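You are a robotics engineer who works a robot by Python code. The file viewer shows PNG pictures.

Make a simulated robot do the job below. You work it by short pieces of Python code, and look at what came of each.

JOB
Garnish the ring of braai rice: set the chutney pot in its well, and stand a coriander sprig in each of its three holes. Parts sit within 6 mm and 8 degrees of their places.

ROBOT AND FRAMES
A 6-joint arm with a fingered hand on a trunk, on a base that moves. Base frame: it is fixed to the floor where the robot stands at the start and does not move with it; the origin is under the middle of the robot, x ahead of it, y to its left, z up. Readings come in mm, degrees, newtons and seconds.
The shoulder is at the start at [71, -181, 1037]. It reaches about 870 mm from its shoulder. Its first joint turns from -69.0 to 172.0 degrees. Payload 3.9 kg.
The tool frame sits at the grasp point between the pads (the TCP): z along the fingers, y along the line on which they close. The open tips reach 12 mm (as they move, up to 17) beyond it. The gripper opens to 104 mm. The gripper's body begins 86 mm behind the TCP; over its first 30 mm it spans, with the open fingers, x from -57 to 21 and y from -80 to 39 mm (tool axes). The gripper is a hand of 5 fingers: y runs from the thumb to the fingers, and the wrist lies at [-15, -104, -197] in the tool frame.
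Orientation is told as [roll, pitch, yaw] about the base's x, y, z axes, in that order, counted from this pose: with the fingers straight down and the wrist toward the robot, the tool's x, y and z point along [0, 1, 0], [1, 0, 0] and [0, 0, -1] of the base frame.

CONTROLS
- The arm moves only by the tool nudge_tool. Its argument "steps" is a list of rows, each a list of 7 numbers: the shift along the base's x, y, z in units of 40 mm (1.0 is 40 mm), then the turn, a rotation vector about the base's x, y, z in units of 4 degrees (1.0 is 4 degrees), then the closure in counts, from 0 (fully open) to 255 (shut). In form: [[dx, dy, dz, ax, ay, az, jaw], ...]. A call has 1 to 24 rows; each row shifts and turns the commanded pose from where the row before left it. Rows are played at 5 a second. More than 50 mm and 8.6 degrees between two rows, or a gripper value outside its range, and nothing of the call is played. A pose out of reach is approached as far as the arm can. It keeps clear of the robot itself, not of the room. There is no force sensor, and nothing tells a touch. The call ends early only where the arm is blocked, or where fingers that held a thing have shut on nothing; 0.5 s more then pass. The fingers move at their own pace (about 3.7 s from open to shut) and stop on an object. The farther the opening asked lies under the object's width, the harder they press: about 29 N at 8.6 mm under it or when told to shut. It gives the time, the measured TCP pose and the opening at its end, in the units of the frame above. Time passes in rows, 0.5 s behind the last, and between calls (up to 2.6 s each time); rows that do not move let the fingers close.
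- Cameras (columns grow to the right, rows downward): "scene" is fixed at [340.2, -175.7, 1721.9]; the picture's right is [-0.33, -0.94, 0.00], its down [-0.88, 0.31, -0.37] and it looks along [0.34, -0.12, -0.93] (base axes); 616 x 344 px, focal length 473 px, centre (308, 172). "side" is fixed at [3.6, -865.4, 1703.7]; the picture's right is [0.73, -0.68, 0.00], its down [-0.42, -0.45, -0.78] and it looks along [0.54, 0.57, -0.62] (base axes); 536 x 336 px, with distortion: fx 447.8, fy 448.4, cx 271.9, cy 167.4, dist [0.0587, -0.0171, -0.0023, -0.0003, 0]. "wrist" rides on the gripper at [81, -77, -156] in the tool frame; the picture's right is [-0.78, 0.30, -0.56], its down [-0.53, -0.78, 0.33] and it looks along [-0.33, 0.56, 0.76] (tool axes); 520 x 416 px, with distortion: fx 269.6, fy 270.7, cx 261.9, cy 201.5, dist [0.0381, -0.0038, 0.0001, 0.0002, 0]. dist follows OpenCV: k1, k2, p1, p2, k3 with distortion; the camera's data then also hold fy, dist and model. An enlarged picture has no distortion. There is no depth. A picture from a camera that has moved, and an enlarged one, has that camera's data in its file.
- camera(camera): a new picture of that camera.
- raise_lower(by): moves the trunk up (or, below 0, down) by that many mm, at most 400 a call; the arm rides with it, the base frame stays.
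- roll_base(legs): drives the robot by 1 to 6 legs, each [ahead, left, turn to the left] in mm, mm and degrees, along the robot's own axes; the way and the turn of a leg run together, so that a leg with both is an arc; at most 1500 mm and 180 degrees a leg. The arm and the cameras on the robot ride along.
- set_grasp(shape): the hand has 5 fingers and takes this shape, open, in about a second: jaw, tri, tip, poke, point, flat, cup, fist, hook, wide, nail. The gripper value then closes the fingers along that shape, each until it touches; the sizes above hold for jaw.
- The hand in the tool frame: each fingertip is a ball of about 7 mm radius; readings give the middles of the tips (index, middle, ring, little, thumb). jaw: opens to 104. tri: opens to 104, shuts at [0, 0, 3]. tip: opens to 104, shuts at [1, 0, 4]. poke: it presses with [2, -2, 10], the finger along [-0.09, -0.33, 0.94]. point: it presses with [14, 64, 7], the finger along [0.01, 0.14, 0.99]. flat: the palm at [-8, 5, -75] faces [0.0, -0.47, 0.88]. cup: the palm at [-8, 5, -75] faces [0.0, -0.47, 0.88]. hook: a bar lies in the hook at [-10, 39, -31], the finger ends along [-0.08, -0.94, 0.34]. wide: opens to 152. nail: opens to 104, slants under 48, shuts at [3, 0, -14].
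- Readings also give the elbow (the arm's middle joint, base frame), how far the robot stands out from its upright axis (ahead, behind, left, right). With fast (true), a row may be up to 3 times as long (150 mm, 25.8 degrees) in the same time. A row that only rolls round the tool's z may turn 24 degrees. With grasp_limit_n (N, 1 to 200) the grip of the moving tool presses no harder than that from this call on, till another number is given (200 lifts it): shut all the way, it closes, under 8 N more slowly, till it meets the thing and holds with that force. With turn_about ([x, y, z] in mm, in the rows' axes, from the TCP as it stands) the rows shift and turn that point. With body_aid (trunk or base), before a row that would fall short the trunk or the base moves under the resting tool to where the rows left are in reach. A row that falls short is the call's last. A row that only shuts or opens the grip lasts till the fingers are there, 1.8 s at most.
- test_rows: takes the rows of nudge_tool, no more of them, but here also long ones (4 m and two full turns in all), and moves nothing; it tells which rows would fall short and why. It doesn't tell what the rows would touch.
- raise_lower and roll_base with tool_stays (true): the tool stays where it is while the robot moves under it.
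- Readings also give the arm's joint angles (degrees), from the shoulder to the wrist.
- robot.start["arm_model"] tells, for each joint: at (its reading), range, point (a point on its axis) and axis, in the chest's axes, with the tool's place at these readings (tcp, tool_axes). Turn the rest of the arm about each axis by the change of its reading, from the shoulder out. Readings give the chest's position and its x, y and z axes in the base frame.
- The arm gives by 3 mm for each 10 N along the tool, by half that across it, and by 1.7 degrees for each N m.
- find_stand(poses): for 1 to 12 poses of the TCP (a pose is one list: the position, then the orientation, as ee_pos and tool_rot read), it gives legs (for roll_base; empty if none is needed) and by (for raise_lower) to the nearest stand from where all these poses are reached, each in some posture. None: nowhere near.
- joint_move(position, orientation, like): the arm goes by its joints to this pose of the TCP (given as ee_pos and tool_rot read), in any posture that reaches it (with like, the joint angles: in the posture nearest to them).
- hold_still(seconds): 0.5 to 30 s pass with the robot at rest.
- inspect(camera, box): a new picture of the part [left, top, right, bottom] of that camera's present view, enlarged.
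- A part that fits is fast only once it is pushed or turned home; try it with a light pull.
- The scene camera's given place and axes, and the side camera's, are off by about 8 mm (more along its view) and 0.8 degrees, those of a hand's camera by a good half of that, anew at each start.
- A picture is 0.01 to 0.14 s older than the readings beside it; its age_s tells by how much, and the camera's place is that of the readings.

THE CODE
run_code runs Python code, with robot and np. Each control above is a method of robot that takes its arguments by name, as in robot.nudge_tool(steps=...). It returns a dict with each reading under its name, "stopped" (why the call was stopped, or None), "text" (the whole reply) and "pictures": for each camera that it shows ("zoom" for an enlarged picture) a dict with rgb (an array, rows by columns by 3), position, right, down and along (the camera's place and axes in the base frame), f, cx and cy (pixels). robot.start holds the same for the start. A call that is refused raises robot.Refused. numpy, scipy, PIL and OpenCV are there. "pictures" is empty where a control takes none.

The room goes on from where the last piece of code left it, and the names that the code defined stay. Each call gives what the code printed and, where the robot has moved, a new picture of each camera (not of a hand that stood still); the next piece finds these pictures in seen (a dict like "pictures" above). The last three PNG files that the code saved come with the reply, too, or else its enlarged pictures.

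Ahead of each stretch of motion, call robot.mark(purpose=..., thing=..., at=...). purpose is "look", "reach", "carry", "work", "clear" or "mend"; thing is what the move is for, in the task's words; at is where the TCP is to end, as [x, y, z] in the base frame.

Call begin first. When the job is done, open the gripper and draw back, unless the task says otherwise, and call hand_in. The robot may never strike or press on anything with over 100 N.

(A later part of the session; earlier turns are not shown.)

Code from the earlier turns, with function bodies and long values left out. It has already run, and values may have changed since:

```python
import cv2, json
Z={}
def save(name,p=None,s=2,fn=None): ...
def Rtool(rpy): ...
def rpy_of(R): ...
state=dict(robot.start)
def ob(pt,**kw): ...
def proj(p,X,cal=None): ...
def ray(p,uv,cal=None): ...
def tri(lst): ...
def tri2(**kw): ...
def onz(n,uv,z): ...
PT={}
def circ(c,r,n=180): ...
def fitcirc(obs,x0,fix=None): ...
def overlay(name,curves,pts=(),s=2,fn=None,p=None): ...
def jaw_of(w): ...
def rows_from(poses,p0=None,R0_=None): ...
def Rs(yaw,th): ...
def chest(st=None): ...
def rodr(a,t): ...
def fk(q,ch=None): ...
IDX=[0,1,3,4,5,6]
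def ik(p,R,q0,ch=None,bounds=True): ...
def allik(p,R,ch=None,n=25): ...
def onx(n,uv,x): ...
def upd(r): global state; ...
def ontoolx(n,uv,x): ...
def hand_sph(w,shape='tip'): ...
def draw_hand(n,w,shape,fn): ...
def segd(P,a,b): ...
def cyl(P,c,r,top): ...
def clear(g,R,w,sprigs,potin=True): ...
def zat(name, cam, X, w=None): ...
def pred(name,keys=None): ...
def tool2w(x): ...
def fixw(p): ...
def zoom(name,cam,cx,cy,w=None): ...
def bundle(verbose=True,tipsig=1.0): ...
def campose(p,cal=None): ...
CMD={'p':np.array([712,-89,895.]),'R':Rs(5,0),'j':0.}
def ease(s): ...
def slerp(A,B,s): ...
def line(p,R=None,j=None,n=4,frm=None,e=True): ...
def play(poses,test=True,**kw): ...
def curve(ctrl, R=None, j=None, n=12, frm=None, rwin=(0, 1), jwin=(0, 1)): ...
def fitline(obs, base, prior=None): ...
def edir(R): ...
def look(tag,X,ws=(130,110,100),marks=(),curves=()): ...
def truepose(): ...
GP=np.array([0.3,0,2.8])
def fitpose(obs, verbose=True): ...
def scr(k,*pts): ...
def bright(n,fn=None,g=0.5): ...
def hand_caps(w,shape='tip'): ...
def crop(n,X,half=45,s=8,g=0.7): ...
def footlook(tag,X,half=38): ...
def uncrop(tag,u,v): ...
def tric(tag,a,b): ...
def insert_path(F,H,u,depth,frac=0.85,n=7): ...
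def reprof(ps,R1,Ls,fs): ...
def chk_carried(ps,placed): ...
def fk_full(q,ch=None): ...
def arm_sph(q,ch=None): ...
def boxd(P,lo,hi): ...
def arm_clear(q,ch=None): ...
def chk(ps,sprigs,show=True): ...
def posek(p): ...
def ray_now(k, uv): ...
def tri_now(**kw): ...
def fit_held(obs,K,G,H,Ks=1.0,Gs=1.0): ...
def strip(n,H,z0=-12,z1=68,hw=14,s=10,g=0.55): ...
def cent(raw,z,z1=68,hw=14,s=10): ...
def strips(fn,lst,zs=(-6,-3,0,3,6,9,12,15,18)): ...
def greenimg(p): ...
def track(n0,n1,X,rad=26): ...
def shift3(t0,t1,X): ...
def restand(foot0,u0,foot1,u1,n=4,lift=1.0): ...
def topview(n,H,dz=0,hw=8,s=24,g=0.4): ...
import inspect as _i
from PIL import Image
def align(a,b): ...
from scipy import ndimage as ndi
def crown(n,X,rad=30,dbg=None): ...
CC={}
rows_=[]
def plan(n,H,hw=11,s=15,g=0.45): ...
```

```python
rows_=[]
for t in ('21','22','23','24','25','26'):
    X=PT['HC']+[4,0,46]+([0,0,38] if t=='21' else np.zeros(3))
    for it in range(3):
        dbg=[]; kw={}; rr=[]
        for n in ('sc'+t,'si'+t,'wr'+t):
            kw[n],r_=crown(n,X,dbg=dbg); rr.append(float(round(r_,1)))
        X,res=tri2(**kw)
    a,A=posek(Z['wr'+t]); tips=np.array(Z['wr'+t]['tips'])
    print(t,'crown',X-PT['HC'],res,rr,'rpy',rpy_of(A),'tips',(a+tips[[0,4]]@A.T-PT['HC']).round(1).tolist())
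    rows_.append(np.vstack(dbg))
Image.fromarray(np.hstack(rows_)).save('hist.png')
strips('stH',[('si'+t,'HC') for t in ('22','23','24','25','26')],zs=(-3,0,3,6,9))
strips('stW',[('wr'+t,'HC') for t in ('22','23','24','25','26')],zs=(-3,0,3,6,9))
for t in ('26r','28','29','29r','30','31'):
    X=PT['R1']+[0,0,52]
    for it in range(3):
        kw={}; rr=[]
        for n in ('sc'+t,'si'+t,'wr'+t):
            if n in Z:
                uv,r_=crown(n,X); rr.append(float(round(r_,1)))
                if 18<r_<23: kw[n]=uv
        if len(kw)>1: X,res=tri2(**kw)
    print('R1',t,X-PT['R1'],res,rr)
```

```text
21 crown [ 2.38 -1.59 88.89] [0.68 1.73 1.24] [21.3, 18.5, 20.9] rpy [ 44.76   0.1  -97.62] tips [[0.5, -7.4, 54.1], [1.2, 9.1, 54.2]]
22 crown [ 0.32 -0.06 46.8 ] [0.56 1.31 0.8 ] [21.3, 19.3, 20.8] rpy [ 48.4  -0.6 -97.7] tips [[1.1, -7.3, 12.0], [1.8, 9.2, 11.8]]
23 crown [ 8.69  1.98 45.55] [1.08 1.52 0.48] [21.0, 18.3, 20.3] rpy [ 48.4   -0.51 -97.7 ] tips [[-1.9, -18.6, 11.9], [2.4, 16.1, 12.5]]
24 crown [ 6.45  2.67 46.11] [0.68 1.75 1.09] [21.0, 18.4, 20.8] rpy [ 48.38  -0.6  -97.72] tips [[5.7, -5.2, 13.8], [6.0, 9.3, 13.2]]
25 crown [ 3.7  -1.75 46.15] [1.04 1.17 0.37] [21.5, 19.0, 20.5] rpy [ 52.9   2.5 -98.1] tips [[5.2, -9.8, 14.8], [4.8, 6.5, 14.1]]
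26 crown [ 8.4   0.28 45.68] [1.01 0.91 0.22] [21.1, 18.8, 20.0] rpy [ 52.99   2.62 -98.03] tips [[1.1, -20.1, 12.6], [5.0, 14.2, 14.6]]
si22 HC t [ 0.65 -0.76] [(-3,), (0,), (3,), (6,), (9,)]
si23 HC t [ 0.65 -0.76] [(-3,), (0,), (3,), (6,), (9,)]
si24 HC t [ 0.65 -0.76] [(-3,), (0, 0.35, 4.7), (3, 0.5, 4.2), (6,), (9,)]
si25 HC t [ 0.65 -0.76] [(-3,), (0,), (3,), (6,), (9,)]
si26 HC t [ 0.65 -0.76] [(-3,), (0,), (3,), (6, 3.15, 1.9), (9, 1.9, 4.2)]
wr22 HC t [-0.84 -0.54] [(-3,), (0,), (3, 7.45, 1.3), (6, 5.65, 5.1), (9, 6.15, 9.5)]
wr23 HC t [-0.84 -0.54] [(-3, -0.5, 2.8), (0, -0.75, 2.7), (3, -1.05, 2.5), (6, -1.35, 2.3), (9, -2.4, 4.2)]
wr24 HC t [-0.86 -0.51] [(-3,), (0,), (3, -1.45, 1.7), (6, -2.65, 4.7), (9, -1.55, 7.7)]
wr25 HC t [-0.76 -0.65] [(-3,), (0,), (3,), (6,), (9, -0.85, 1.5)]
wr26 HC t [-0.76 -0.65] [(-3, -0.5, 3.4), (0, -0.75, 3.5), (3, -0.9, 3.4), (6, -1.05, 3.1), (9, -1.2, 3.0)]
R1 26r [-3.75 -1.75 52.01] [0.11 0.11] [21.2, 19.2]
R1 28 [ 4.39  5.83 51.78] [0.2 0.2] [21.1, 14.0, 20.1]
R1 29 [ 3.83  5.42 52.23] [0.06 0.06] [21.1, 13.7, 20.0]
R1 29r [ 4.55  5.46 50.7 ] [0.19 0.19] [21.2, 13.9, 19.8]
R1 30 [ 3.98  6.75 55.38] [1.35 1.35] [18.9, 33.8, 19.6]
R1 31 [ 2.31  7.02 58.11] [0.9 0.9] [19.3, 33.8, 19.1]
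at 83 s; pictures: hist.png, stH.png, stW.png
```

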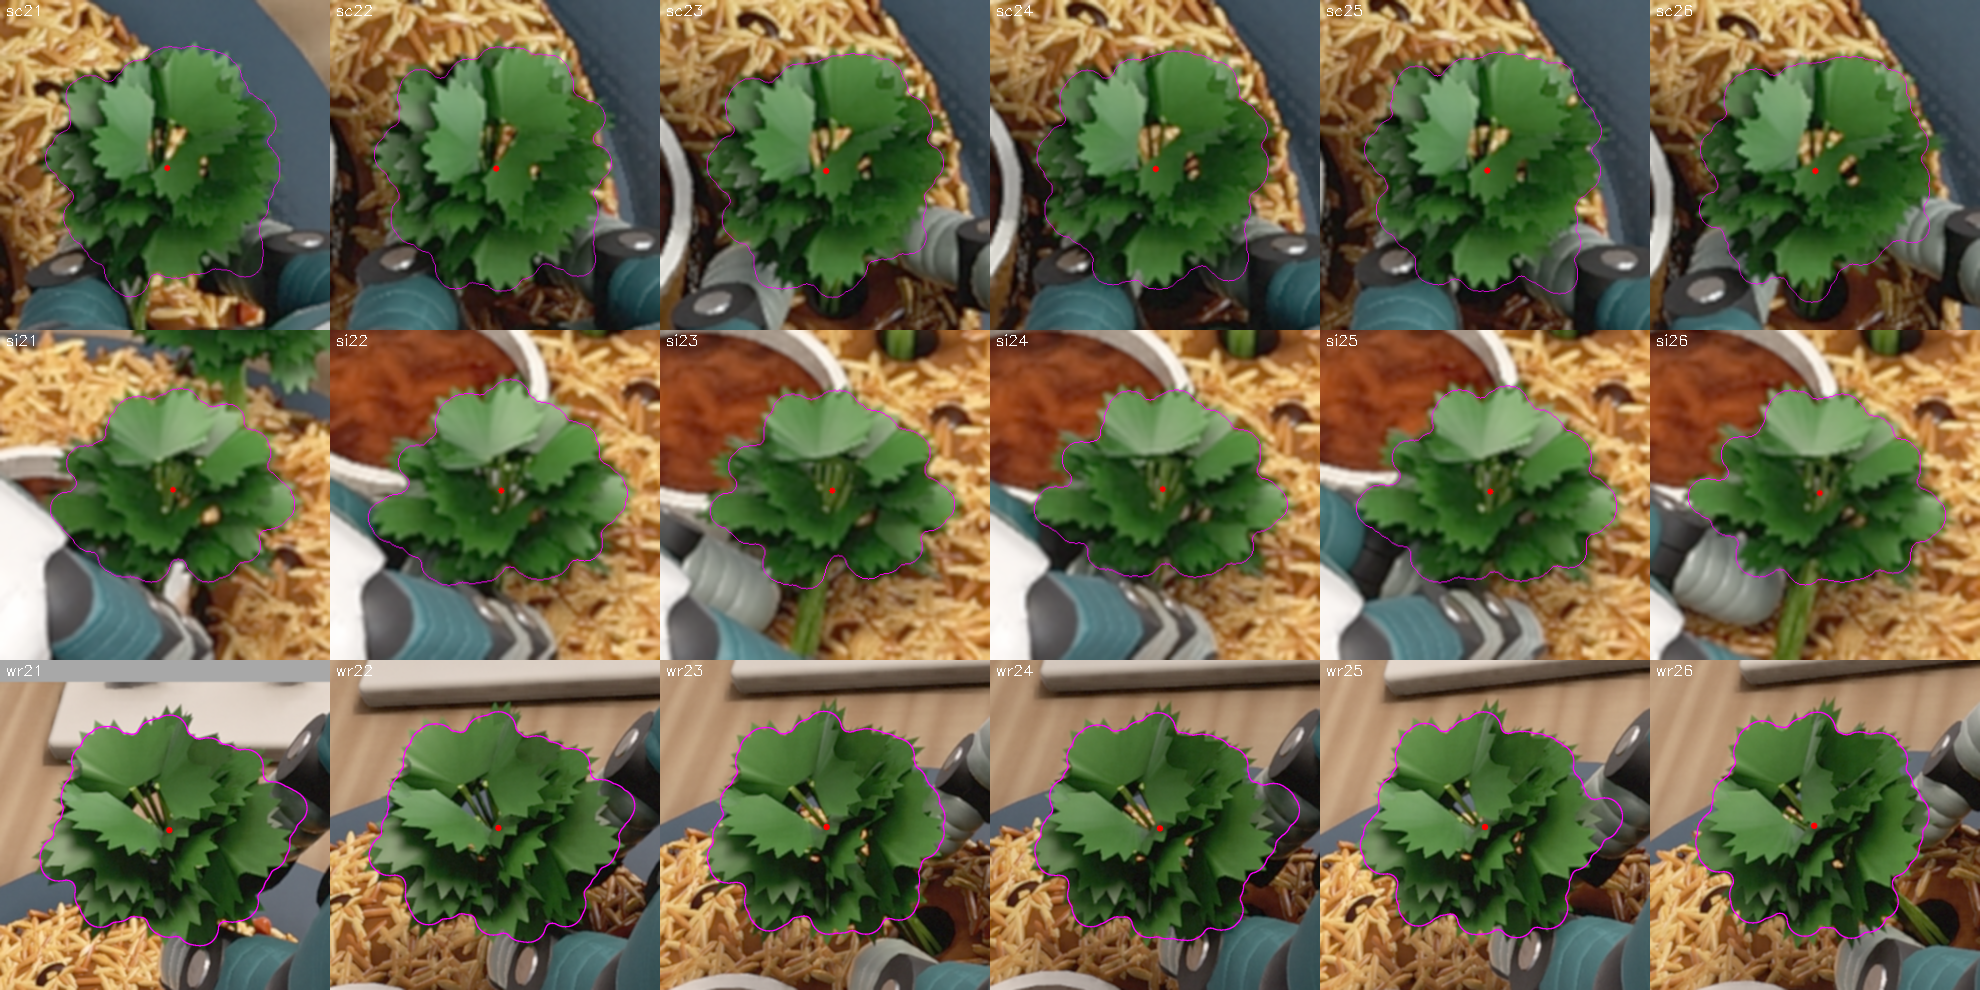

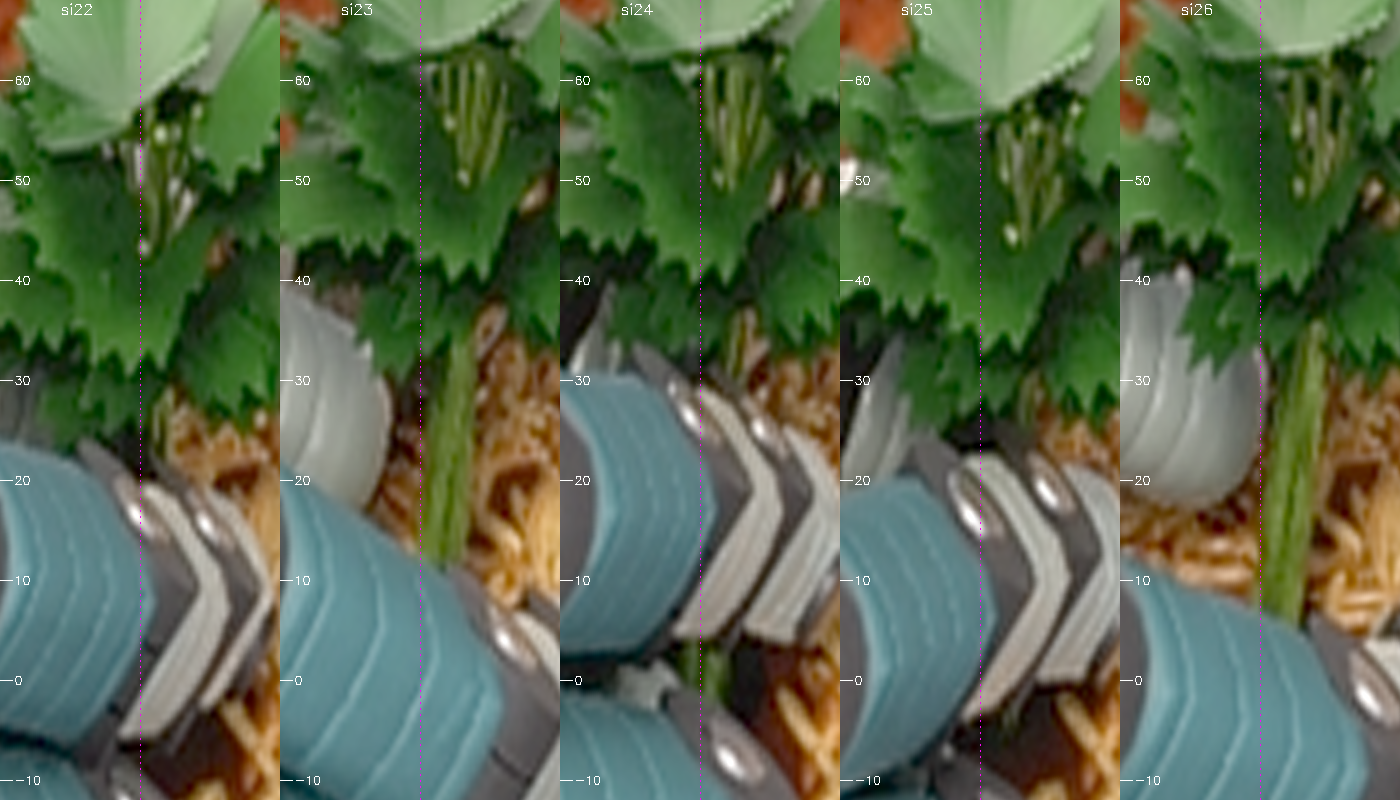

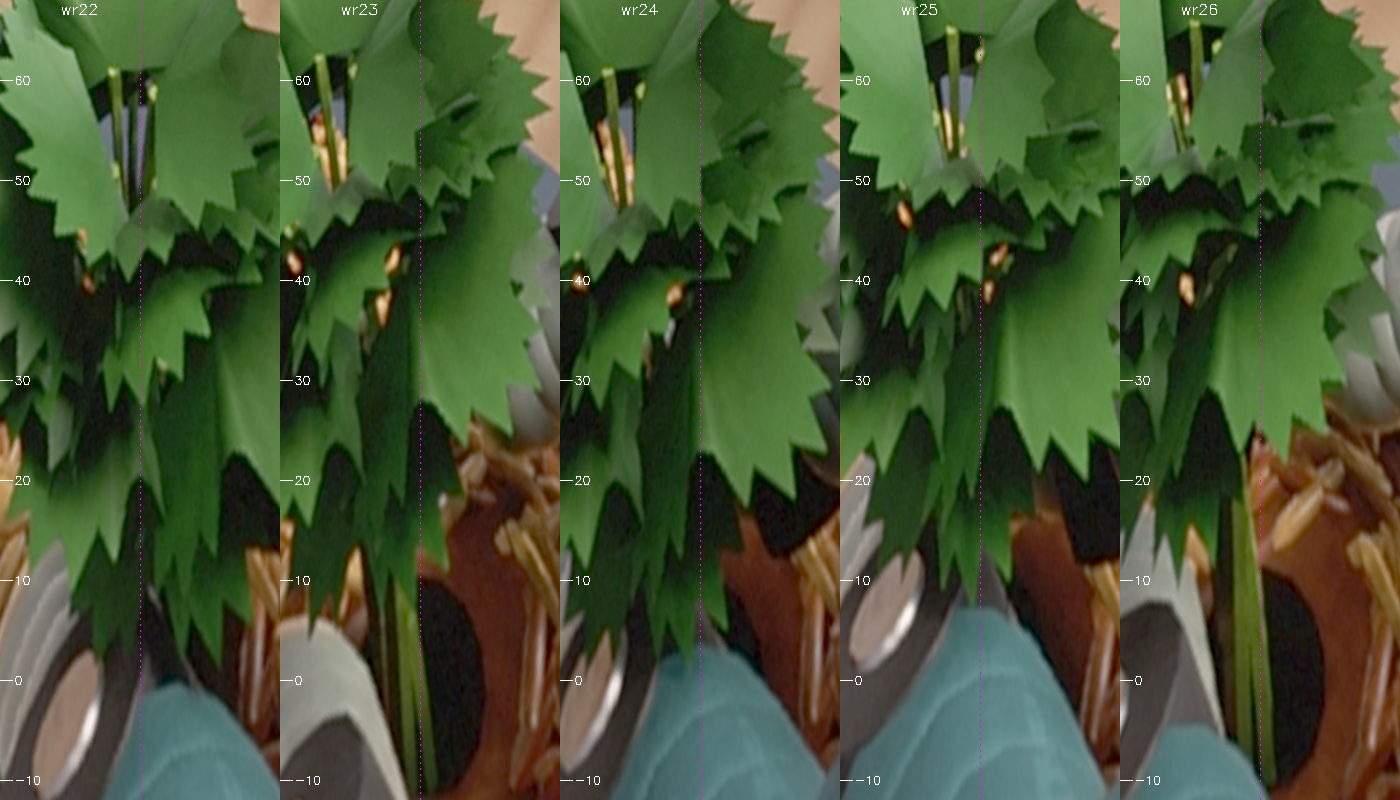

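```python
H=PT['HC']; S0=H+[4.7,0.2,17]
for yaw,th in ((-30,52),(-40,52),(-50,52),(-40,56)):
    Rn=Rs(yaw,th); w=24; it_=np.array([0.2,w/2+7.5,3.3])
    for tipx,cx in ((4.7+9.2,8.9),(-3+9.2,-4.2)):
        p=H+[tipx,0.2,17]-Rn@it_; S=hand_sph(w); P=p+S[:,:3]@Rn.T
        q,e_=ik(p,Rn,np.array(state['joint angles']))
        print(yaw,th,np.round(p),'crown dist',round((np.linalg.norm(P-(H+[cx,0,46.3]),axis=1)-S[:,3]).min(),1),clear(p+Rn@GP,Rn,w,['HA','HB']),arm_clear(q),np.round(q[IDX]),round(e_,1))
print(robot.start['arm_model'])
```

```text
-30 52 [ 610. -337.  852.] crown dist 17.3 {'wall': 249, 'onion': 179, 'sprig': 56, 'rack': 164, 'ring': 7, 'pot': 15} {'Ltable': 302, 'table': 173, 'disp': 315} [ 20.  48.  83.  74. -44.  33.] 0.0
-30 52 [ 602. -337.  852.] crown dist 19.5 {'wall': 257, 'onion': 186, 'sprig': 58, 'rack': 171, 'ring': 7, 'pot': 18} {'Ltable': 311, 'table': 175, 'disp': 321} [ 17.  49.  85.  75. -43.  34.] 0.0
-40 52 [ 612. -334.  852.] crown dist 16.6 {'wall': 252, 'onion': 181, 'sprig': 50, 'rack': 166, 'ring': 7, 'pot': 15} {'Ltable': 290, 'table': 159, 'disp': 292} [ 14.  45.  90.  53. -39.  55.] 0.0
-40 52 [ 604. -334.  852.] crown dist 18.1 {'wall': 260, 'onion': 189, 'sprig': 52, 'rack': 174, 'ring': 7, 'pot': 18} {'Ltable': 296, 'table': 161, 'disp': 295} [ 12.  46.  92.  53. -38.  57.] 0.0
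-50 52 [ 614. -332.  852.] crown dist 15.9 {'wall': 254, 'onion': 183, 'sprig': 45, 'rack': 166, 'ring': 7, 'pot': 8} {'Ltable': 258, 'table': 144, 'disp': 257} [ 12.  40.  94.  32. -40.  75.] 0.0
-50 52 [ 606. -332.  852.] crown dist 16.8 {'wall': 261, 'onion': 191, 'sprig': 47, 'rack': 173, 'ring': 7, 'pot': 15} {'Ltable': 262, 'table': 146, 'disp': 258} [ 10.  41.  95.  32. -40.  76.] 0.0
-40 56 [ 612. -334.  851.] crown dist 17.8 {'wall': 252, 'onion': 181, 'sprig': 50, 'rack': 166, 'ring': 7, 'pot': 15} {'Ltable': 295, 'table': 154, 'disp': 297} [ 13.  46.  89.  58. -35.  54.] 0.0
-40 56 [ 604. -334.  851.] crown dist 19.1 {'wall': 260, 'onion': 189, 'sprig': 52, 'rack': 174, 'ring': 7, 'pot': 18} {'Ltable': 299, 'table': 156, 'disp': 299} [ 11.  47.  91.  58. -34.  55.] 0.0
{'at': [67.52, 110.68, 0.0, 129.89, 116.43, -90.49, 36.79], 'range': [[-66.0, 170.0], [-23.0, 147.0], [0.0, 0.0], [2.0, 144.0], [-164.0, 164.0], [-115.0, 115.0], [-172.0, 172.0]], 'point': [[38.8, -107.8, 1.3], [38.7, -177.5, 1.5], [6.2, -270.3, 15.2], [-58.2, -486.7, 74.9], [-9.6, -449.7, 155.9], [117.4, -375.0, 312.7], [159.9, -375.3, 277.7]], 'axis': [[-0.0009, -1.0, 0.0036], [-0.3817, -0.003, -0.9243], [0.0, 0.0, 0.0], [-0.8645, 0.3551, 0.3558], [0.5027, 0.6018, 0.6206], [0.3791, -0.7986, 0.4674], [0.7726, -0.0048, -0.6349]], 'slides': [False, False, False, False, False, False, False], 'tcp': [265.3, -361.2, 145.4], 'tool_axes': [[0.0014, 1.0, -0.0059], [0.972, 0.0, 0.2349], [0.2349, -0.0061, -0.972]]}
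at 83 s; pictures: none, as the robot has not moved
```

```python
def cdist(a,A,w,X):
    S=hand_sph(w); P=a+S[:,:3]@A.T; d=np.linalg.norm(P-X,axis=1)-S[:,3]; i=d.argmin(); return round(float(d[i]),1),np.round(S[i],1)
for t,h,X0,w in (('22','HC',[0.3,0,46.8],3),('23','HC',[8.7,2,45.6],19),('24','HC',[6.5,2.7,46],1),('25','HC',[3.7,-1.7,46],3),('26','HC',[8.4,0.3,45.7],19),('B5','HB',[3.4,5.5,46.2],17),('B4','HB',[-8.5,8.5,57],0),('B3','HB',[-1,-1,86],0)):
    a,A=posek(Z['wr'+t]); X=PT[h]+X0
    if t in('B4','B3'):
        for it in range(2):
            kw={n:crown(n,X)[0] for n in ('si'+t,'wr'+t+'k')}; X,res=tri2(**kw)
    print(t,np.round(X-PT[h],1),cdist(a,A,w,X),'tool',np.round((X-a)@A,1))
for yaw,th,zc in ((-30,52,17),(-30,60,15),(-20,60,15),(-10,60,15),(-20,66,15),(-30,66,14),(-40,66,14)):
    Rn=Rs(yaw,th); w=24; it_=np.array([0.2,w/2+7.5,3.3])
    for tipx,cx in ((4.4+9.2,8.9),(-2.9+9.2,-4.2)):
        p=H+[tipx,0.2,zc]-Rn@it_; q,e_=ik(p,Rn,np.array(state['joint angles']))
        S=hand_sph(w); P=p+S[:,:3]@Rn.T
        print(yaw,th,zc,cdist(p,Rn,w,H+[cx,0,46.3]),'low',round((P[:,2]-S[:,3]).min()),clear(p+Rn@GP,Rn,w,['HA','HB']),arm_clear(q),np.round(q[IDX]),round(e_,1))
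```

```text
22 [ 0.3  0.  46.8] (21.1, array([  0. , -20.4, -20. ,  11. ])) tool [ 26.   -1.5 -20.1]
23 [ 8.7  2.  45.6] (26.8, array([  0. , -20.6,  -5. ,   8.5])) tool [ 30.2  -4.2 -12.8]
24 [ 6.5  2.7 46. ] (19.0, array([  0. , -19.5, -20. ,  11. ])) tool [ 25.5  -3.8 -17.4]
25 [ 3.7 -1.7 46. ] (19.9, array([  0. , -20.4, -20. ,  11. ])) tool [ 25.8  -3.8 -16.1]
26 [ 8.4  0.3 45.7] (24.1, array([  0. , -20.6,  -5. ,   8.5])) tool [ 28.3  -6.2 -12.3]
B5 [ 3.4  5.5 46.2] (21.8, array([  0. , -26.8, -20. ,  11. ])) tool [ 23.4  -4.  -17.4]
B4 [-8.6 10.  57.5] (16.6, array([  0. , -19.5, -35.5,  11. ])) tool [ 24.5  -6.9 -34.2]
B3 [-1.2 -1.  87.1] (19.4, array([  0., -19., -20.,  11.])) tool [ 25.   -1.8 -20.9]
-30 52 17 (17.2, array([  2.3,  31.6, -17.7,   8. ])) low 835 {'wall': 250, 'onion': 179, 'sprig': 56, 'rack': 164, 'ring': 7, 'pot': 15} {'Ltable': 302, 'table': 173, 'disp': 316} [ 19.  48.  83.  74. -44.  33.] 0.0
-30 52 17 (19.5, array([  2.3,  31.6, -17.7,   8. ])) low 835 {'wall': 257, 'onion': 186, 'sprig': 58, 'rack': 171, 'ring': 7, 'pot': 18} {'Ltable': 310, 'table': 175, 'disp': 321} [ 17.  49.  85.  75. -43.  34.] 0.0
-30 60 15 (20.7, array([ 1.5, 29.5, -9.5,  8. ])) low 824 {'wall': 250, 'onion': 180, 'sprig': 57, 'rack': 164, 'ring': 5, 'pot': 15} {'Ltable': 307, 'table': 161, 'disp': 325} [ 19.  49.  79.  88. -40.  25.] 0.0
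-30 60 15 (22.7, array([  2.3,  31.6, -17.7,   8. ])) low 824 {'wall': 258, 'onion': 187, 'sprig': 59, 'rack': 171, 'ring': 5, 'pot': 18} {'Ltable': 315, 'table': 163, 'disp': 330} [ 17.  50.  80.  89. -39.  26.] 0.0
-20 60 15 (21.1, array([ 1.5, 29.5, -9.5,  8. ])) low 824 {'wall': 247, 'onion': 177, 'sprig': 62, 'rack': 161, 'ring': 5, 'pot': 15} {'Ltable': 302, 'table': 165, 'disp': 310} [ 30.  47.  64.  98. -55.   7.] 0.0
-20 60 15 (23.6, array([ 1.5, 29.5, -9.5,  8. ])) low 824 {'wall': 255, 'onion': 185, 'sprig': 65, 'rack': 169, 'ring': 5, 'pot': 18} {'Ltable': 308, 'table': 167, 'disp': 318} [ 27.  49.  66. 100. -54.   8.] 0.0
-10 60 15 (21.4, array([ 1.5, 29.5, -9.5,  8. ])) low 824 {'wall': 241, 'onion': 172, 'sprig': 61, 'rack': 159, 'ring': 5, 'pot': 15} {'Ltable': 291, 'table': 167, 'disp': 292} [ 47.  44.  40.  96. -73. -10.] 0.0
-10 60 15 (24.4, array([ 1.5, 29.5, -9.5,  8. ])) low 824 {'wall': 249, 'onion': 179, 'sprig': 66, 'rack': 166, 'ring': 5, 'pot': 18} {'Ltable': 294, 'table': 167, 'disp': 297} [ 43.  45.  45.  98. -72.  -8.] 0.0
-20 66 15 (22.2, array([ 1.5, 29.5, -9.5,  8. ])) low 818 {'wall': 248, 'onion': 178, 'sprig': 62, 'rack': 161, 'ring': 5, 'pot': 15} {'Ltable': 301, 'table': 152, 'disp': 307} [ 31.  47.  58. 106. -57.   2.] 0.0
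-20 66 15 (24.6, array([ 1.5, 29.5, -9.5,  8. ])) low 818 {'wall': 255, 'onion': 185, 'sprig': 66, 'rack': 169, 'ring': 5, 'pot': 18} {'Ltable': 306, 'table': 153, 'disp': 314} [ 29.  48.  60. 108. -56.   2.] 0.0
-30 66 14 (22.7, array([ 1.5, 29.5, -9.5,  8. ])) low 817 {'wall': 251, 'onion': 180, 'sprig': 58, 'rack': 164, 'ring': 4, 'pot': 15} {'Ltable': 308, 'table': 151, 'disp': 328} [ 19.  49.  74. 100. -39.  17.] 0.0
-30 66 14 (24.6, array([ 1.5, 29.5, -9.5,  8. ])) low 817 {'wall': 258, 'onion': 187, 'sprig': 60, 'rack': 171, 'ring': 4, 'pot': 18} {'Ltable': 315, 'table': 153, 'disp': 336} [ 17.  50.  76. 102. -38.  18.] 0.0
-40 66 14 (22.3, array([ 1.5, 29.5, -9.5,  8. ])) low 817 {'wall': 253, 'onion': 183, 'sprig': 52, 'rack': 166, 'ring': 4, 'pot': 15} {'Ltable': 302, 'table': 141, 'disp': 307} [ 12.  47.  86.  76. -26.  43.] 0.0
-40 66 14 (23.7, array([  2.3,  31.6, -17.7,   8. ])) low 817 {'wall': 261, 'onion': 190, 'sprig': 53, 'rack': 173, 'ring': 4, 'pot': 18} {'Ltable': 305, 'table': 144, 'disp': 309} [ 10.  48.  87.  76. -25.  45.] 0.0
at 83 s; pictures: none, as the robot has not moved
```

```python
H=PT['HC']; zc=15.5; Rn=Rs(-32,59); w=26; it_=np.array([0.2,w/2+7.5,3.3]); e=edir(Rn)
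S0=H+[4.45,0.2,zc]
pre=S0+[17,-1.5,0]-Rn@it_-np.array([0,0,1.5]); p0=CMD['p'].copy()
ps=curve([p0+[0,-70,0],pre-e*62+[0,0,42],pre-e*32+[0,0,2],pre],R=Rn,j=jaw_of(w),n=22,rwin=(0,0.76),jwin=(0,0.66))
print(chk(ps,['HA','HB']))
for p,R,j in ps[10:]:
    ww=104*(1-j/255); S=hand_sph(ww); P=p+S[:,:3]@R.T; C=(PT['HA']+PT['HB']+PT['HC'])/3; lo=P[:,2]-S[:,3]<C[2]+3
    print(np.round(p),round(ww),'crown',cdist(p,R,ww,H+[8.9,0,46.3])[0],'stem',round((segd(P,H+[2.2,0,0],H+[6.7,0,30])-S[:,3]-2.5).min(),1),'low parts at r',np.round((np.hypot(*(P[lo,:2]-C[:2]).T)-S[lo,3]).min()) if lo.any() else None)
rows=np.array(rows_from(ps)); print(np.linalg.norm(rows[:,:3],axis=1).max()*40,np.linalg.norm(rows[:,3:6],axis=1).max()*4)
print(robot.test_rows(steps=rows.tolist())['text'])
```

```text
[ 523. -234.  933.] 103 [355, 289, 82, 288, 95, 113, 91, 215, 95] [ 17.  -0. 120. -38. -87.  93.] 0.0
[ 523. -238.  933.] 101 [356, 289, 83, 289, 94, 111, 97, 217, 102] [ 17.   2. 120. -36. -87.  94.] 0.0
[ 524. -245.  933.] 98 [354, 286, 83, 287, 93, 110, 105, 220, 115] [ 16.   5. 122. -31. -87.  94.] 0.0
[ 524. -254.  932.] 94 [351, 282, 84, 284, 92, 107, 125, 225, 134] [ 14.  11. 123. -25. -86.  96.] 0.0
[ 525. -265.  932.] 88 [347, 277, 81, 280, 90, 105, 156, 229, 155] [ 11.  18. 124. -17. -85.  99.] 0.0
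[ 527. -277.  930.] 82 [342, 271, 78, 275, 88, 102, 191, 231, 178] [  7.  27. 125.  -8. -80. 104.] 0.0
[ 530. -291.  929.] 76 [337, 265, 76, 269, 86, 99, 234, 230, 197] [  3.  38. 124.  -0. -73. 111.] 0.0
[ 534. -305.  926.] 68 [330, 258, 75, 262, 83, 95, 254, 228, 221] [ -3.  50. 122.   6. -62. 118.] 0.0
[ 539. -319.  922.] 61 [324, 251, 76, 255, 79, 92, 275, 223, 249] [-10.  61. 118.  10. -49. 126.] 0.0
[ 546. -334.  917.] 53 [316, 243, 77, 246, 74, 88, 299, 215, 279] [-14.  68. 112.  11. -35. 130.] 0.0
[ 554. -347.  911.] 45 [308, 235, 81, 236, 69, 84, 317, 206, 299] [-12.  68. 107.  20. -27. 119.] 0.0
[ 563. -359.  905.] 37 [299, 228, 86, 226, 62, 81, 336, 201, 317] [ -7.  66. 103.  39. -23.  97.] 0.0
[ 572. -370.  897.] 29 [290, 221, 92, 216, 55, 78, 363, 203, 343] [ -1.  64.  97.  64. -24.  69.] 0.0
[ 582. -379.  887.] 26 [280, 213, 96, 204, 46, 74, 374, 202, 371] [  8.  61.  89.  85. -30.  43.] 0.0
[ 590. -380.  875.] 26 [270, 204, 96, 190, 33, 66, 351, 194, 369] [ 15.  57.  79.  96. -38.  26.] 0.0
[ 595. -373.  864.] 26 [265, 198, 89, 182, 20, 55, 338, 182, 357] [ 16.  55.  79.  93. -38.  26.] 0.0
[ 601. -364.  857.] 26 [259, 191, 81, 174, 12, 44, 327, 173, 346] [ 17.  52.  78.  90. -39.  26.] 0.0
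[ 606. -356.  852.] 26 [254, 185, 73, 168, 8, 35, 317, 167, 336] [ 18.  50.  79.  88. -39.  27.] 0.0
[ 610. -348.  850.] 26 [249, 180, 66, 163, 5, 26, 309, 162, 327] [ 19.  49.  79.  85. -39.  28.] 0.0
[ 614. -343.  849.] 26 [246, 176, 60, 159, 4, 20, 304, 160, 321] [ 19.  48.  79.  84. -39.  29.] 0.0
[ 616. -339.  848.] 26 [244, 173, 57, 157, 4, 16, 300, 159, 317] [ 19.  47.  79.  83. -39.  30.] 0.0
[ 617. -338.  848.] 26 [243, 172, 55, 156, 4, 15, 299, 158, 316] [ 19.  47.  79.  82. -39.  30.] 0.0
min {'wall': 243, 'onion': 172, 'sprig': 55, 'rack': 156, 'ring': 4, 'pot': 15, 'Ltable': 91, 'table': 158, 'disp': 95}
4
[ 554. -347.  911.] 45 crown 54.3 stem 59.7 low parts at r None
[ 563. -359.  905.] 37 crown 48.6 stem 53.3 low parts at r None
[ 572. -370.  897.] 29 crown 44.6 stem 48.0 low parts at r None
[ 582. -379.  887.] 26 crown 41.8 stem 43.1 low parts at r None
[ 590. -380.  875.] 26 crown 37.7 stem 35.6 low parts at r None
[ 595. -373.  864.] 26 crown 32.6 stem 26.2 low parts at r None
[ 601. -364.  857.] 26 crown 28.5 stem 16.9 low parts at r 131.0
[ 606. -356.  852.] 26 crown 25.9 stem 9.1 low parts at r 121.0
[ 610. -348.  850.] 26 crown 25.1 stem 4.9 low parts at r 113.0
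[ 614. -343.  849.] 26 crown 25.5 stem 4.7 low parts at r 106.0
[ 616. -339.  848.] 26 crown 25.1 stem 6.1 low parts at r 102.0
[ 617. -338.  848.] 26 crown 24.7 stem 6.8 low parts at r 100.0
16.757510089599187 5.481013630654148
every row is in reach
fingertips at the last pose, as now bent (base frame): [[668.0, -367.0, 849.0], [591.0, -373.0, 867.0], [580.0, -385.0, 857.0], [573.0, -394.0, 850.0], [567.0, -305.0, 849.0]]
at 83 s; pictures: scene, wrist, side
```

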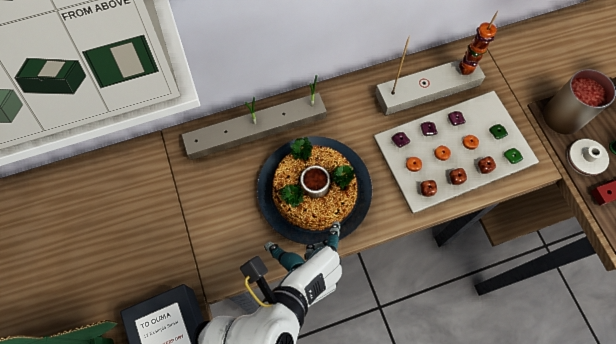

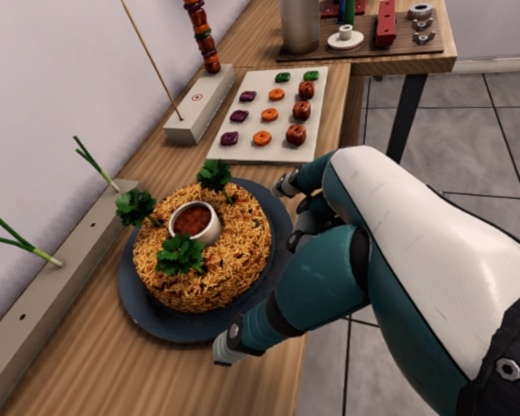

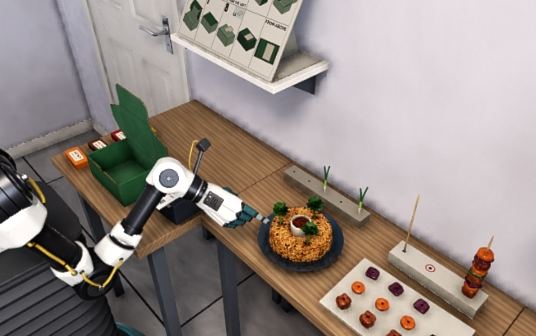

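```python
n=22
ps0=curve([p0+[0,-70,0],pre-e*62+[0,0,42],pre-e*32+[0,0,2],pre],R=Rn,j=jaw_of(w),n=n,rwin=(0,0.76),jwin=(0,0.66))
sm=lambda x:(lambda t:t*t*(3-2*t))(float(np.clip(x,0,1)))
ps=[]
for i,(p,R,j) in enumerate(ps0):
    t=(i+1)/n; ps.append((p,Rs(-92+60*sm(t/0.78),46+13*sm((t-0.45)/0.42)),jaw_of(w)*min(1,t/0.7)))
print(chk(ps,['HA','HB']))
for p,R,j in ps[10:]:
    ww=104*(1-j/255); S=hand_sph(ww); P=p+S[:,:3]@R.T
    print(np.round(p),round(ww),'crown',cdist(p,R,ww,H+[8.9,0,46.3])[0],'stem',round((segd(P,H+[2.2,0,0],H+[6.7,0,30])-S[:,3]-2.5).min(),1))
rows=np.array(rows_from(ps)); print(np.linalg.norm(rows[:,:3],axis=1).max()*40,np.linalg.norm(rows[:,3:6],axis=1).max()*4)
print(robot.test_rows(steps=rows.tolist())['text'])
```

```text
[ 523. -234.  933.] 99 [355, 289, 81, 288, 95, 113, 91, 216, 95] [ 17.  -0. 120. -38. -87.  93.] 0.0
[ 523. -238.  933.] 94 [356, 289, 81, 289, 94, 111, 96, 218, 103] [ 17.   2. 121. -35. -87.  93.] 0.0
[ 524. -245.  933.] 89 [353, 286, 80, 286, 93, 109, 105, 221, 116] [ 16.   6. 122. -30. -88.  93.] 0.0
[ 524. -254.  932.] 84 [350, 282, 81, 283, 92, 107, 125, 226, 137] [ 14.  11. 123. -24. -87.  94.] 0.0
[ 525. -265.  932.] 79 [346, 277, 80, 279, 91, 104, 160, 232, 159] [ 12.  19. 124. -15. -86.  96.] 0.0
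[ 527. -277.  930.] 74 [341, 271, 78, 275, 89, 101, 197, 235, 184] [  8.  28. 125.  -6. -82. 100.] 0.0
[ 530. -291.  929.] 69 [336, 265, 77, 269, 86, 98, 242, 236, 205] [  4.  39. 124.   3. -75. 105.] 0.0
[ 534. -305.  926.] 63 [330, 258, 76, 262, 83, 94, 265, 235, 229] [ -1.  51. 122.  11. -65. 111.] 0.0
[ 539. -319.  922.] 58 [322, 250, 77, 254, 79, 91, 285, 232, 255] [ -7.  61. 119.  16. -53. 115.] 0.0
[ 546. -334.  917.] 53 [314, 242, 79, 245, 74, 87, 307, 226, 280] [ -9.  68. 114.  22. -42. 114.] 0.0
[ 554. -347.  911.] 48 [306, 233, 82, 234, 69, 84, 325, 220, 300] [ -8.  68. 109.  31. -36. 103.] 0.0
[ 563. -359.  905.] 43 [297, 225, 86, 223, 63, 81, 343, 215, 319] [ -3.  66. 104.  44. -33.  87.] 0.0
[ 572. -370.  897.] 38 [286, 218, 91, 212, 55, 78, 364, 212, 341] [  2.  63.  98.  58. -32.  68.] 0.0
[ 582. -379.  887.] 33 [277, 211, 95, 201, 46, 74, 367, 207, 360] [  8.  60.  91.  72. -35.  51.] 0.0
[ 590. -380.  875.] 28 [270, 204, 95, 190, 33, 66, 351, 197, 360] [ 13.  57.  85.  81. -37.  38.] 0.0
[ 595. -373.  864.] 26 [265, 198, 89, 182, 20, 55, 338, 185, 352] [ 16.  54.  81.  85. -39.  31.] 0.0
[ 601. -364.  857.] 26 [259, 191, 81, 174, 12, 44, 326, 175, 344] [ 17.  52.  79.  87. -39.  28.] 0.0
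[ 606. -356.  852.] 26 [254, 185, 73, 168, 8, 35, 317, 167, 335] [ 18.  50.  79.  87. -39.  28.] 0.0
[ 610. -348.  850.] 26 [249, 180, 66, 163, 5, 26, 309, 162, 327] [ 19.  49.  79.  85. -39.  28.] 0.0
[ 614. -343.  849.] 26 [246, 176, 60, 159, 4, 20, 304, 160, 321] [ 19.  48.  79.  84. -39.  29.] 0.0
[ 616. -339.  848.] 26 [244, 173, 57, 157, 4, 16, 300, 159, 317] [ 19.  47.  79.  83. -39.  30.] 0.0
[ 617. -338.  848.] 26 [243, 172, 55, 156, 4, 15, 299, 158, 316] [ 19.  47.  79.  82. -39.  30.] 0.0
min {'wall': 243, 'onion': 172, 'sprig': 55, 'rack': 156, 'ring': 4, 'pot': 15, 'Ltable': 91, 'table': 158, 'disp': 95}
4
[ 554. -347.  911.] 48 crown 53.1 stem 58.8
[ 563. -359.  905.] 43 crown 47.6 stem 52.6
[ 572. -370.  897.] 38 crown 44.5 stem 48.1
[ 582. -379.  887.] 33 crown 42.8 stem 44.0
[ 590. -380.  875.] 28 crown 39.1 stem 36.9
[ 595. -373.  864.] 26 crown 33.0 stem 26.6
[ 601. -364.  857.] 26 crown 28.6 stem 16.9
[ 606. -356.  852.] 26 crown 26.0 stem 9.1
[ 610. -348.  850.] 26 crown 25.1 stem 4.9
[ 614. -343.  849.] 26 crown 25.5 stem 4.7
[ 616. -339.  848.] 26 crown 25.1 stem 6.1
[ 617. -338.  848.] 26 crown 24.7 stem 6.8
16.757510089599187 5.238362248484985
every row is in reach
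fingertips at the last pose, as now bent (base frame): [[668.0, -367.0, 849.0], [591.0, -373.0, 867.0], [580.0, -385.0, 857.0], [573.0, -394.0, 850.0], [567.0, -305.0, 849.0]]
at 83 s; pictures: scene, wrist, side
```

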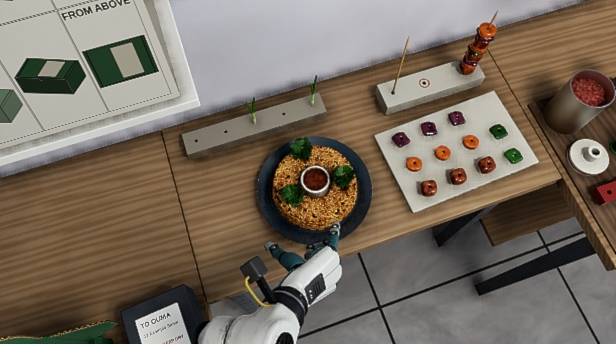

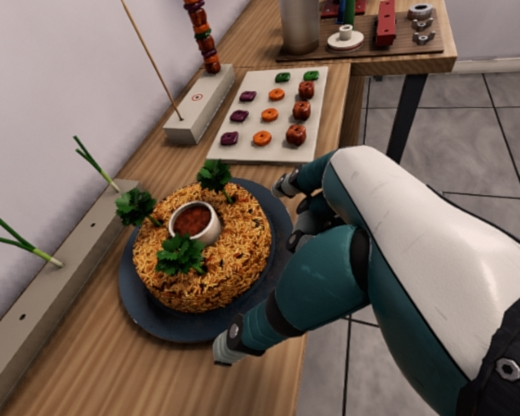

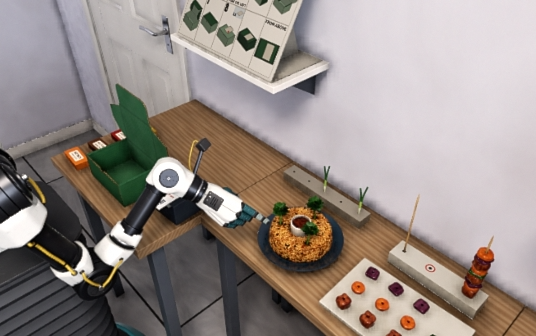

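```python
robot.mark(purpose='mend',thing='coriander sprig',at=[float(v) for v in pre-[15,0,0]])
r=play(ps)
look('C1',H+[-15,-25,30],ws=(130,110,100),marks=[PT['HC']])
zat('wrC1k','wrist',H+[4,0,25],120); bright('wrC1k',g=0.6)
```

```text
clock: 87.5
ee_pos: [618.3, -337.4, 850.2]
tool_rot: [59.0, 0.2, -31.8]
opening: 24.7
shape: tip
fingertips: [[-0.6, 19.3, 4.3], [-9.2, -3.7, -46.8], [-25.4, -7.7, -55.0], [-36.0, -7.8, -61.7], [0.5, -19.9, 2.8]]
joint angles: [19.1, 47.1, 0.0, 80.8, 80.7, -39.5, 31.5]
elbow: [135.6, -319.0, 958.7]
joints allow a turn about the tool's z of: [100.0, -50.0]
trunk travel left (down, up): [-276.0, 181.0]
robot x, y, heading: [20.5, 101.0, 0.2]
stands out: [629.0, 302.0, 284.0, 589.0]
chest position: [15.3, 98.2, 1171.1]
chest axes: [[0.9961, 0.0021, -0.0885], [-0.0017, 1.0, 0.0039], [0.0885, -0.0038, 0.9961]]
stopped None cmd [ 617.04 -337.89  848.34] [ 59.   0. -32.] err [1.26 0.49 1.86] [0.11 0.17 0.2 ]
wrC1 {'HC': (283.9, 591.7)}
scC1 {'HA': (18.2, 34.6), 'HC': (440.4, 368.2), 'h_s1': (1077.2, 384.4), 'h_s2': (1161.8, 523.9), 'h_s3': (1024.0, 325.7), 'h_s4': (1112.1, 467.7)}
siC1 {'HA': (580.6, 58.2), 'HB': (216.4, 118.4), 'HC': (492.3, 327.5), 'Kb': (1040.4, 175.9), 'Knr': (1051.4, 101.3), 'R5': (1037.2, 9.1), 'h_s1': (620.5, 500.8), 'h_s2': (534.5, 544.2), 'h_s3': (611.1, 395.6), 'h_s4': (525.0, 438.0)}
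at 88 s; pictures: scene, wrist, side, scC1_o.png, siC1_o.png, wrC1k_b.png
```

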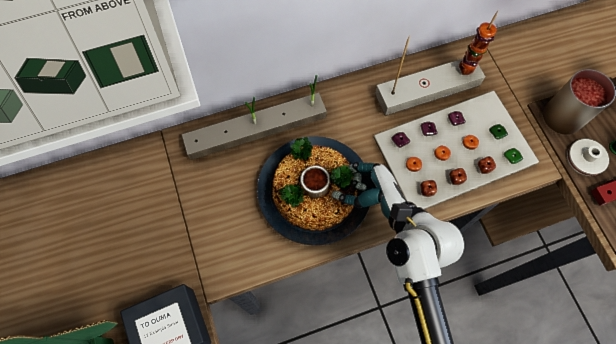

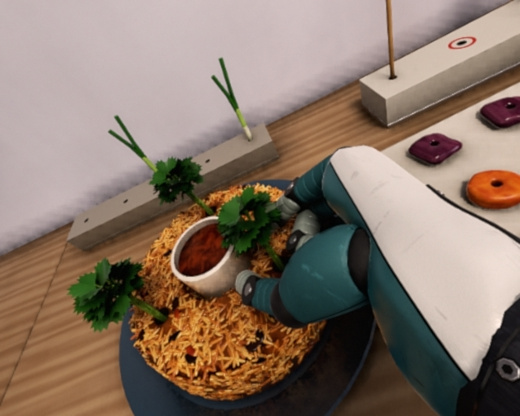

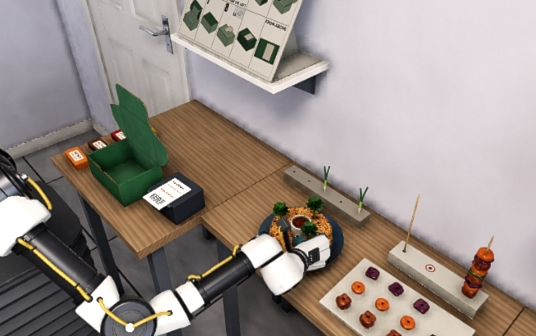

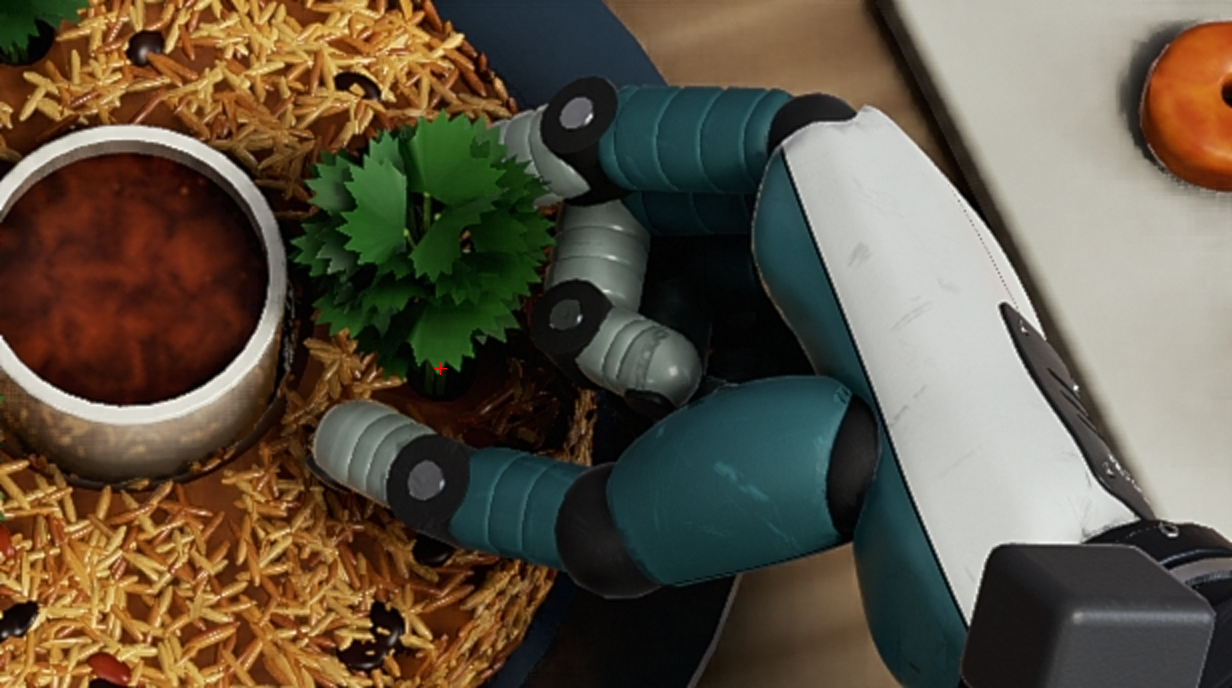

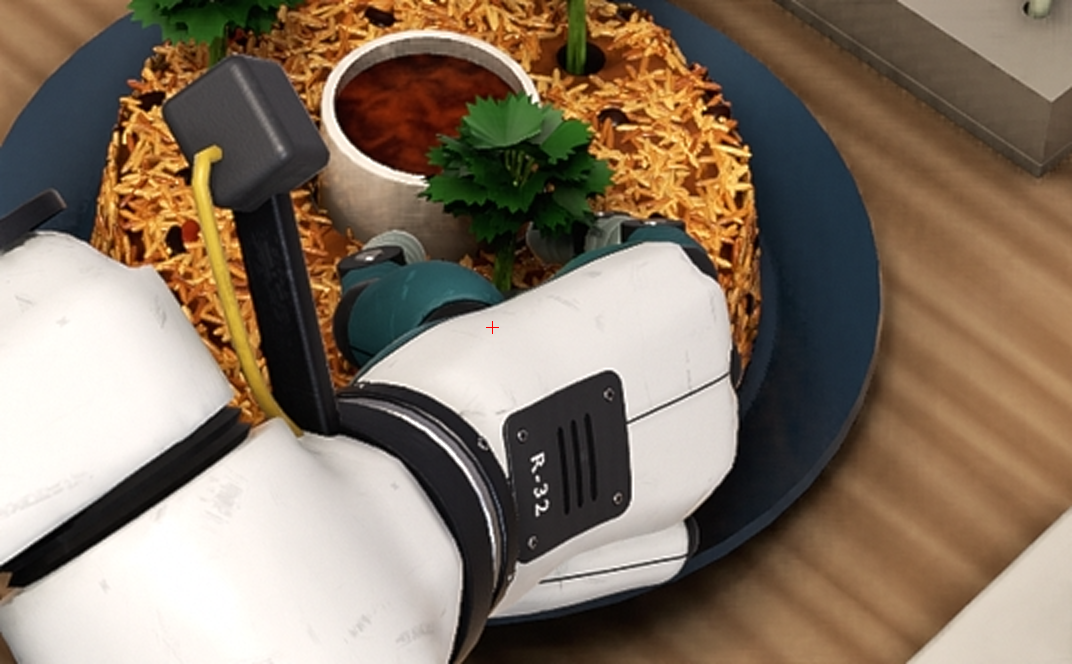

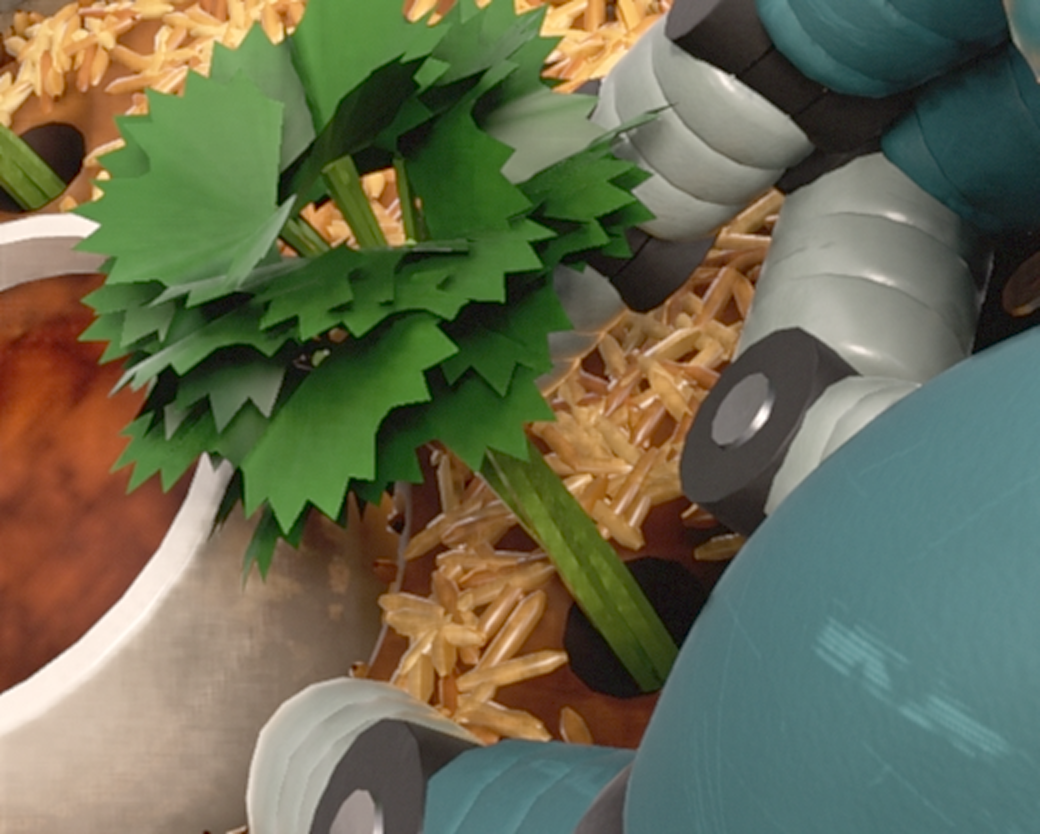

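```python
tp,tR=fitpose(scr('siC1',(617.5,498),(532,542),(609,394),(522,435.5))+[('HC','wrC1k',(638,627))])
ft=np.array(state['fingertips']); print((tp+ft@tR.T-H).round(1))
def crown3(ns,X):
    for it in range(3):
        dbg=[]; kw={}; rr=[]
        for n in ns: kw[n],r_=crown(n,X,dbg=dbg); rr.append(float(round(r_,1)))
        X,res=tri2(**kw)
    print('crown',X-PT['HC'],res,rr); Image.fromarray(np.hstack(dbg)).save('crw.png'); return X
zat('wrC1c','wrist',H+[4,0,40],120)
X1=crown3(['scC1','siC1','wrC1c'],H+[8.9,0,46.3])
tip=tp+tR@ft[0]
def ball(n,X,r):
    c,R=campose(Z[n]); a=np.linspace(0,2*np.pi,50); return X+r*(np.cos(a)[:,None]*R[:,0]+np.sin(a)[:,None]*R[:,1])
footlook('C1f',H+[12,0,16],half=44)
overlay('siC1f',[ball('siC1f',tip,7),ball('siC1f',tp+tR@ft[4],7)],[tip,S0])
```

```text
d [0.05 0.88 0.   0.02 0.   0.01] maxres 0.13854387059816314 true [ 618.35 -336.52  850.2 ] true-cmd [1.3  1.37 1.87] [0.12 0.17 0.21]
[[ 22.    1.2  14.6]
 [-22.9 -27.8  33.6]
 [-34.4 -38.7  24. ]
 [-40.4 -48.2  18.3]
 [-11.7  21.2  16.5]]
crown [ 6.09  1.3  49.4 ] [0.47 0.88 1.05] [22.7, 18.5, 18.2]
at 88 s; pictures: crw.png, footC1f.png, siC1f_o.png
```

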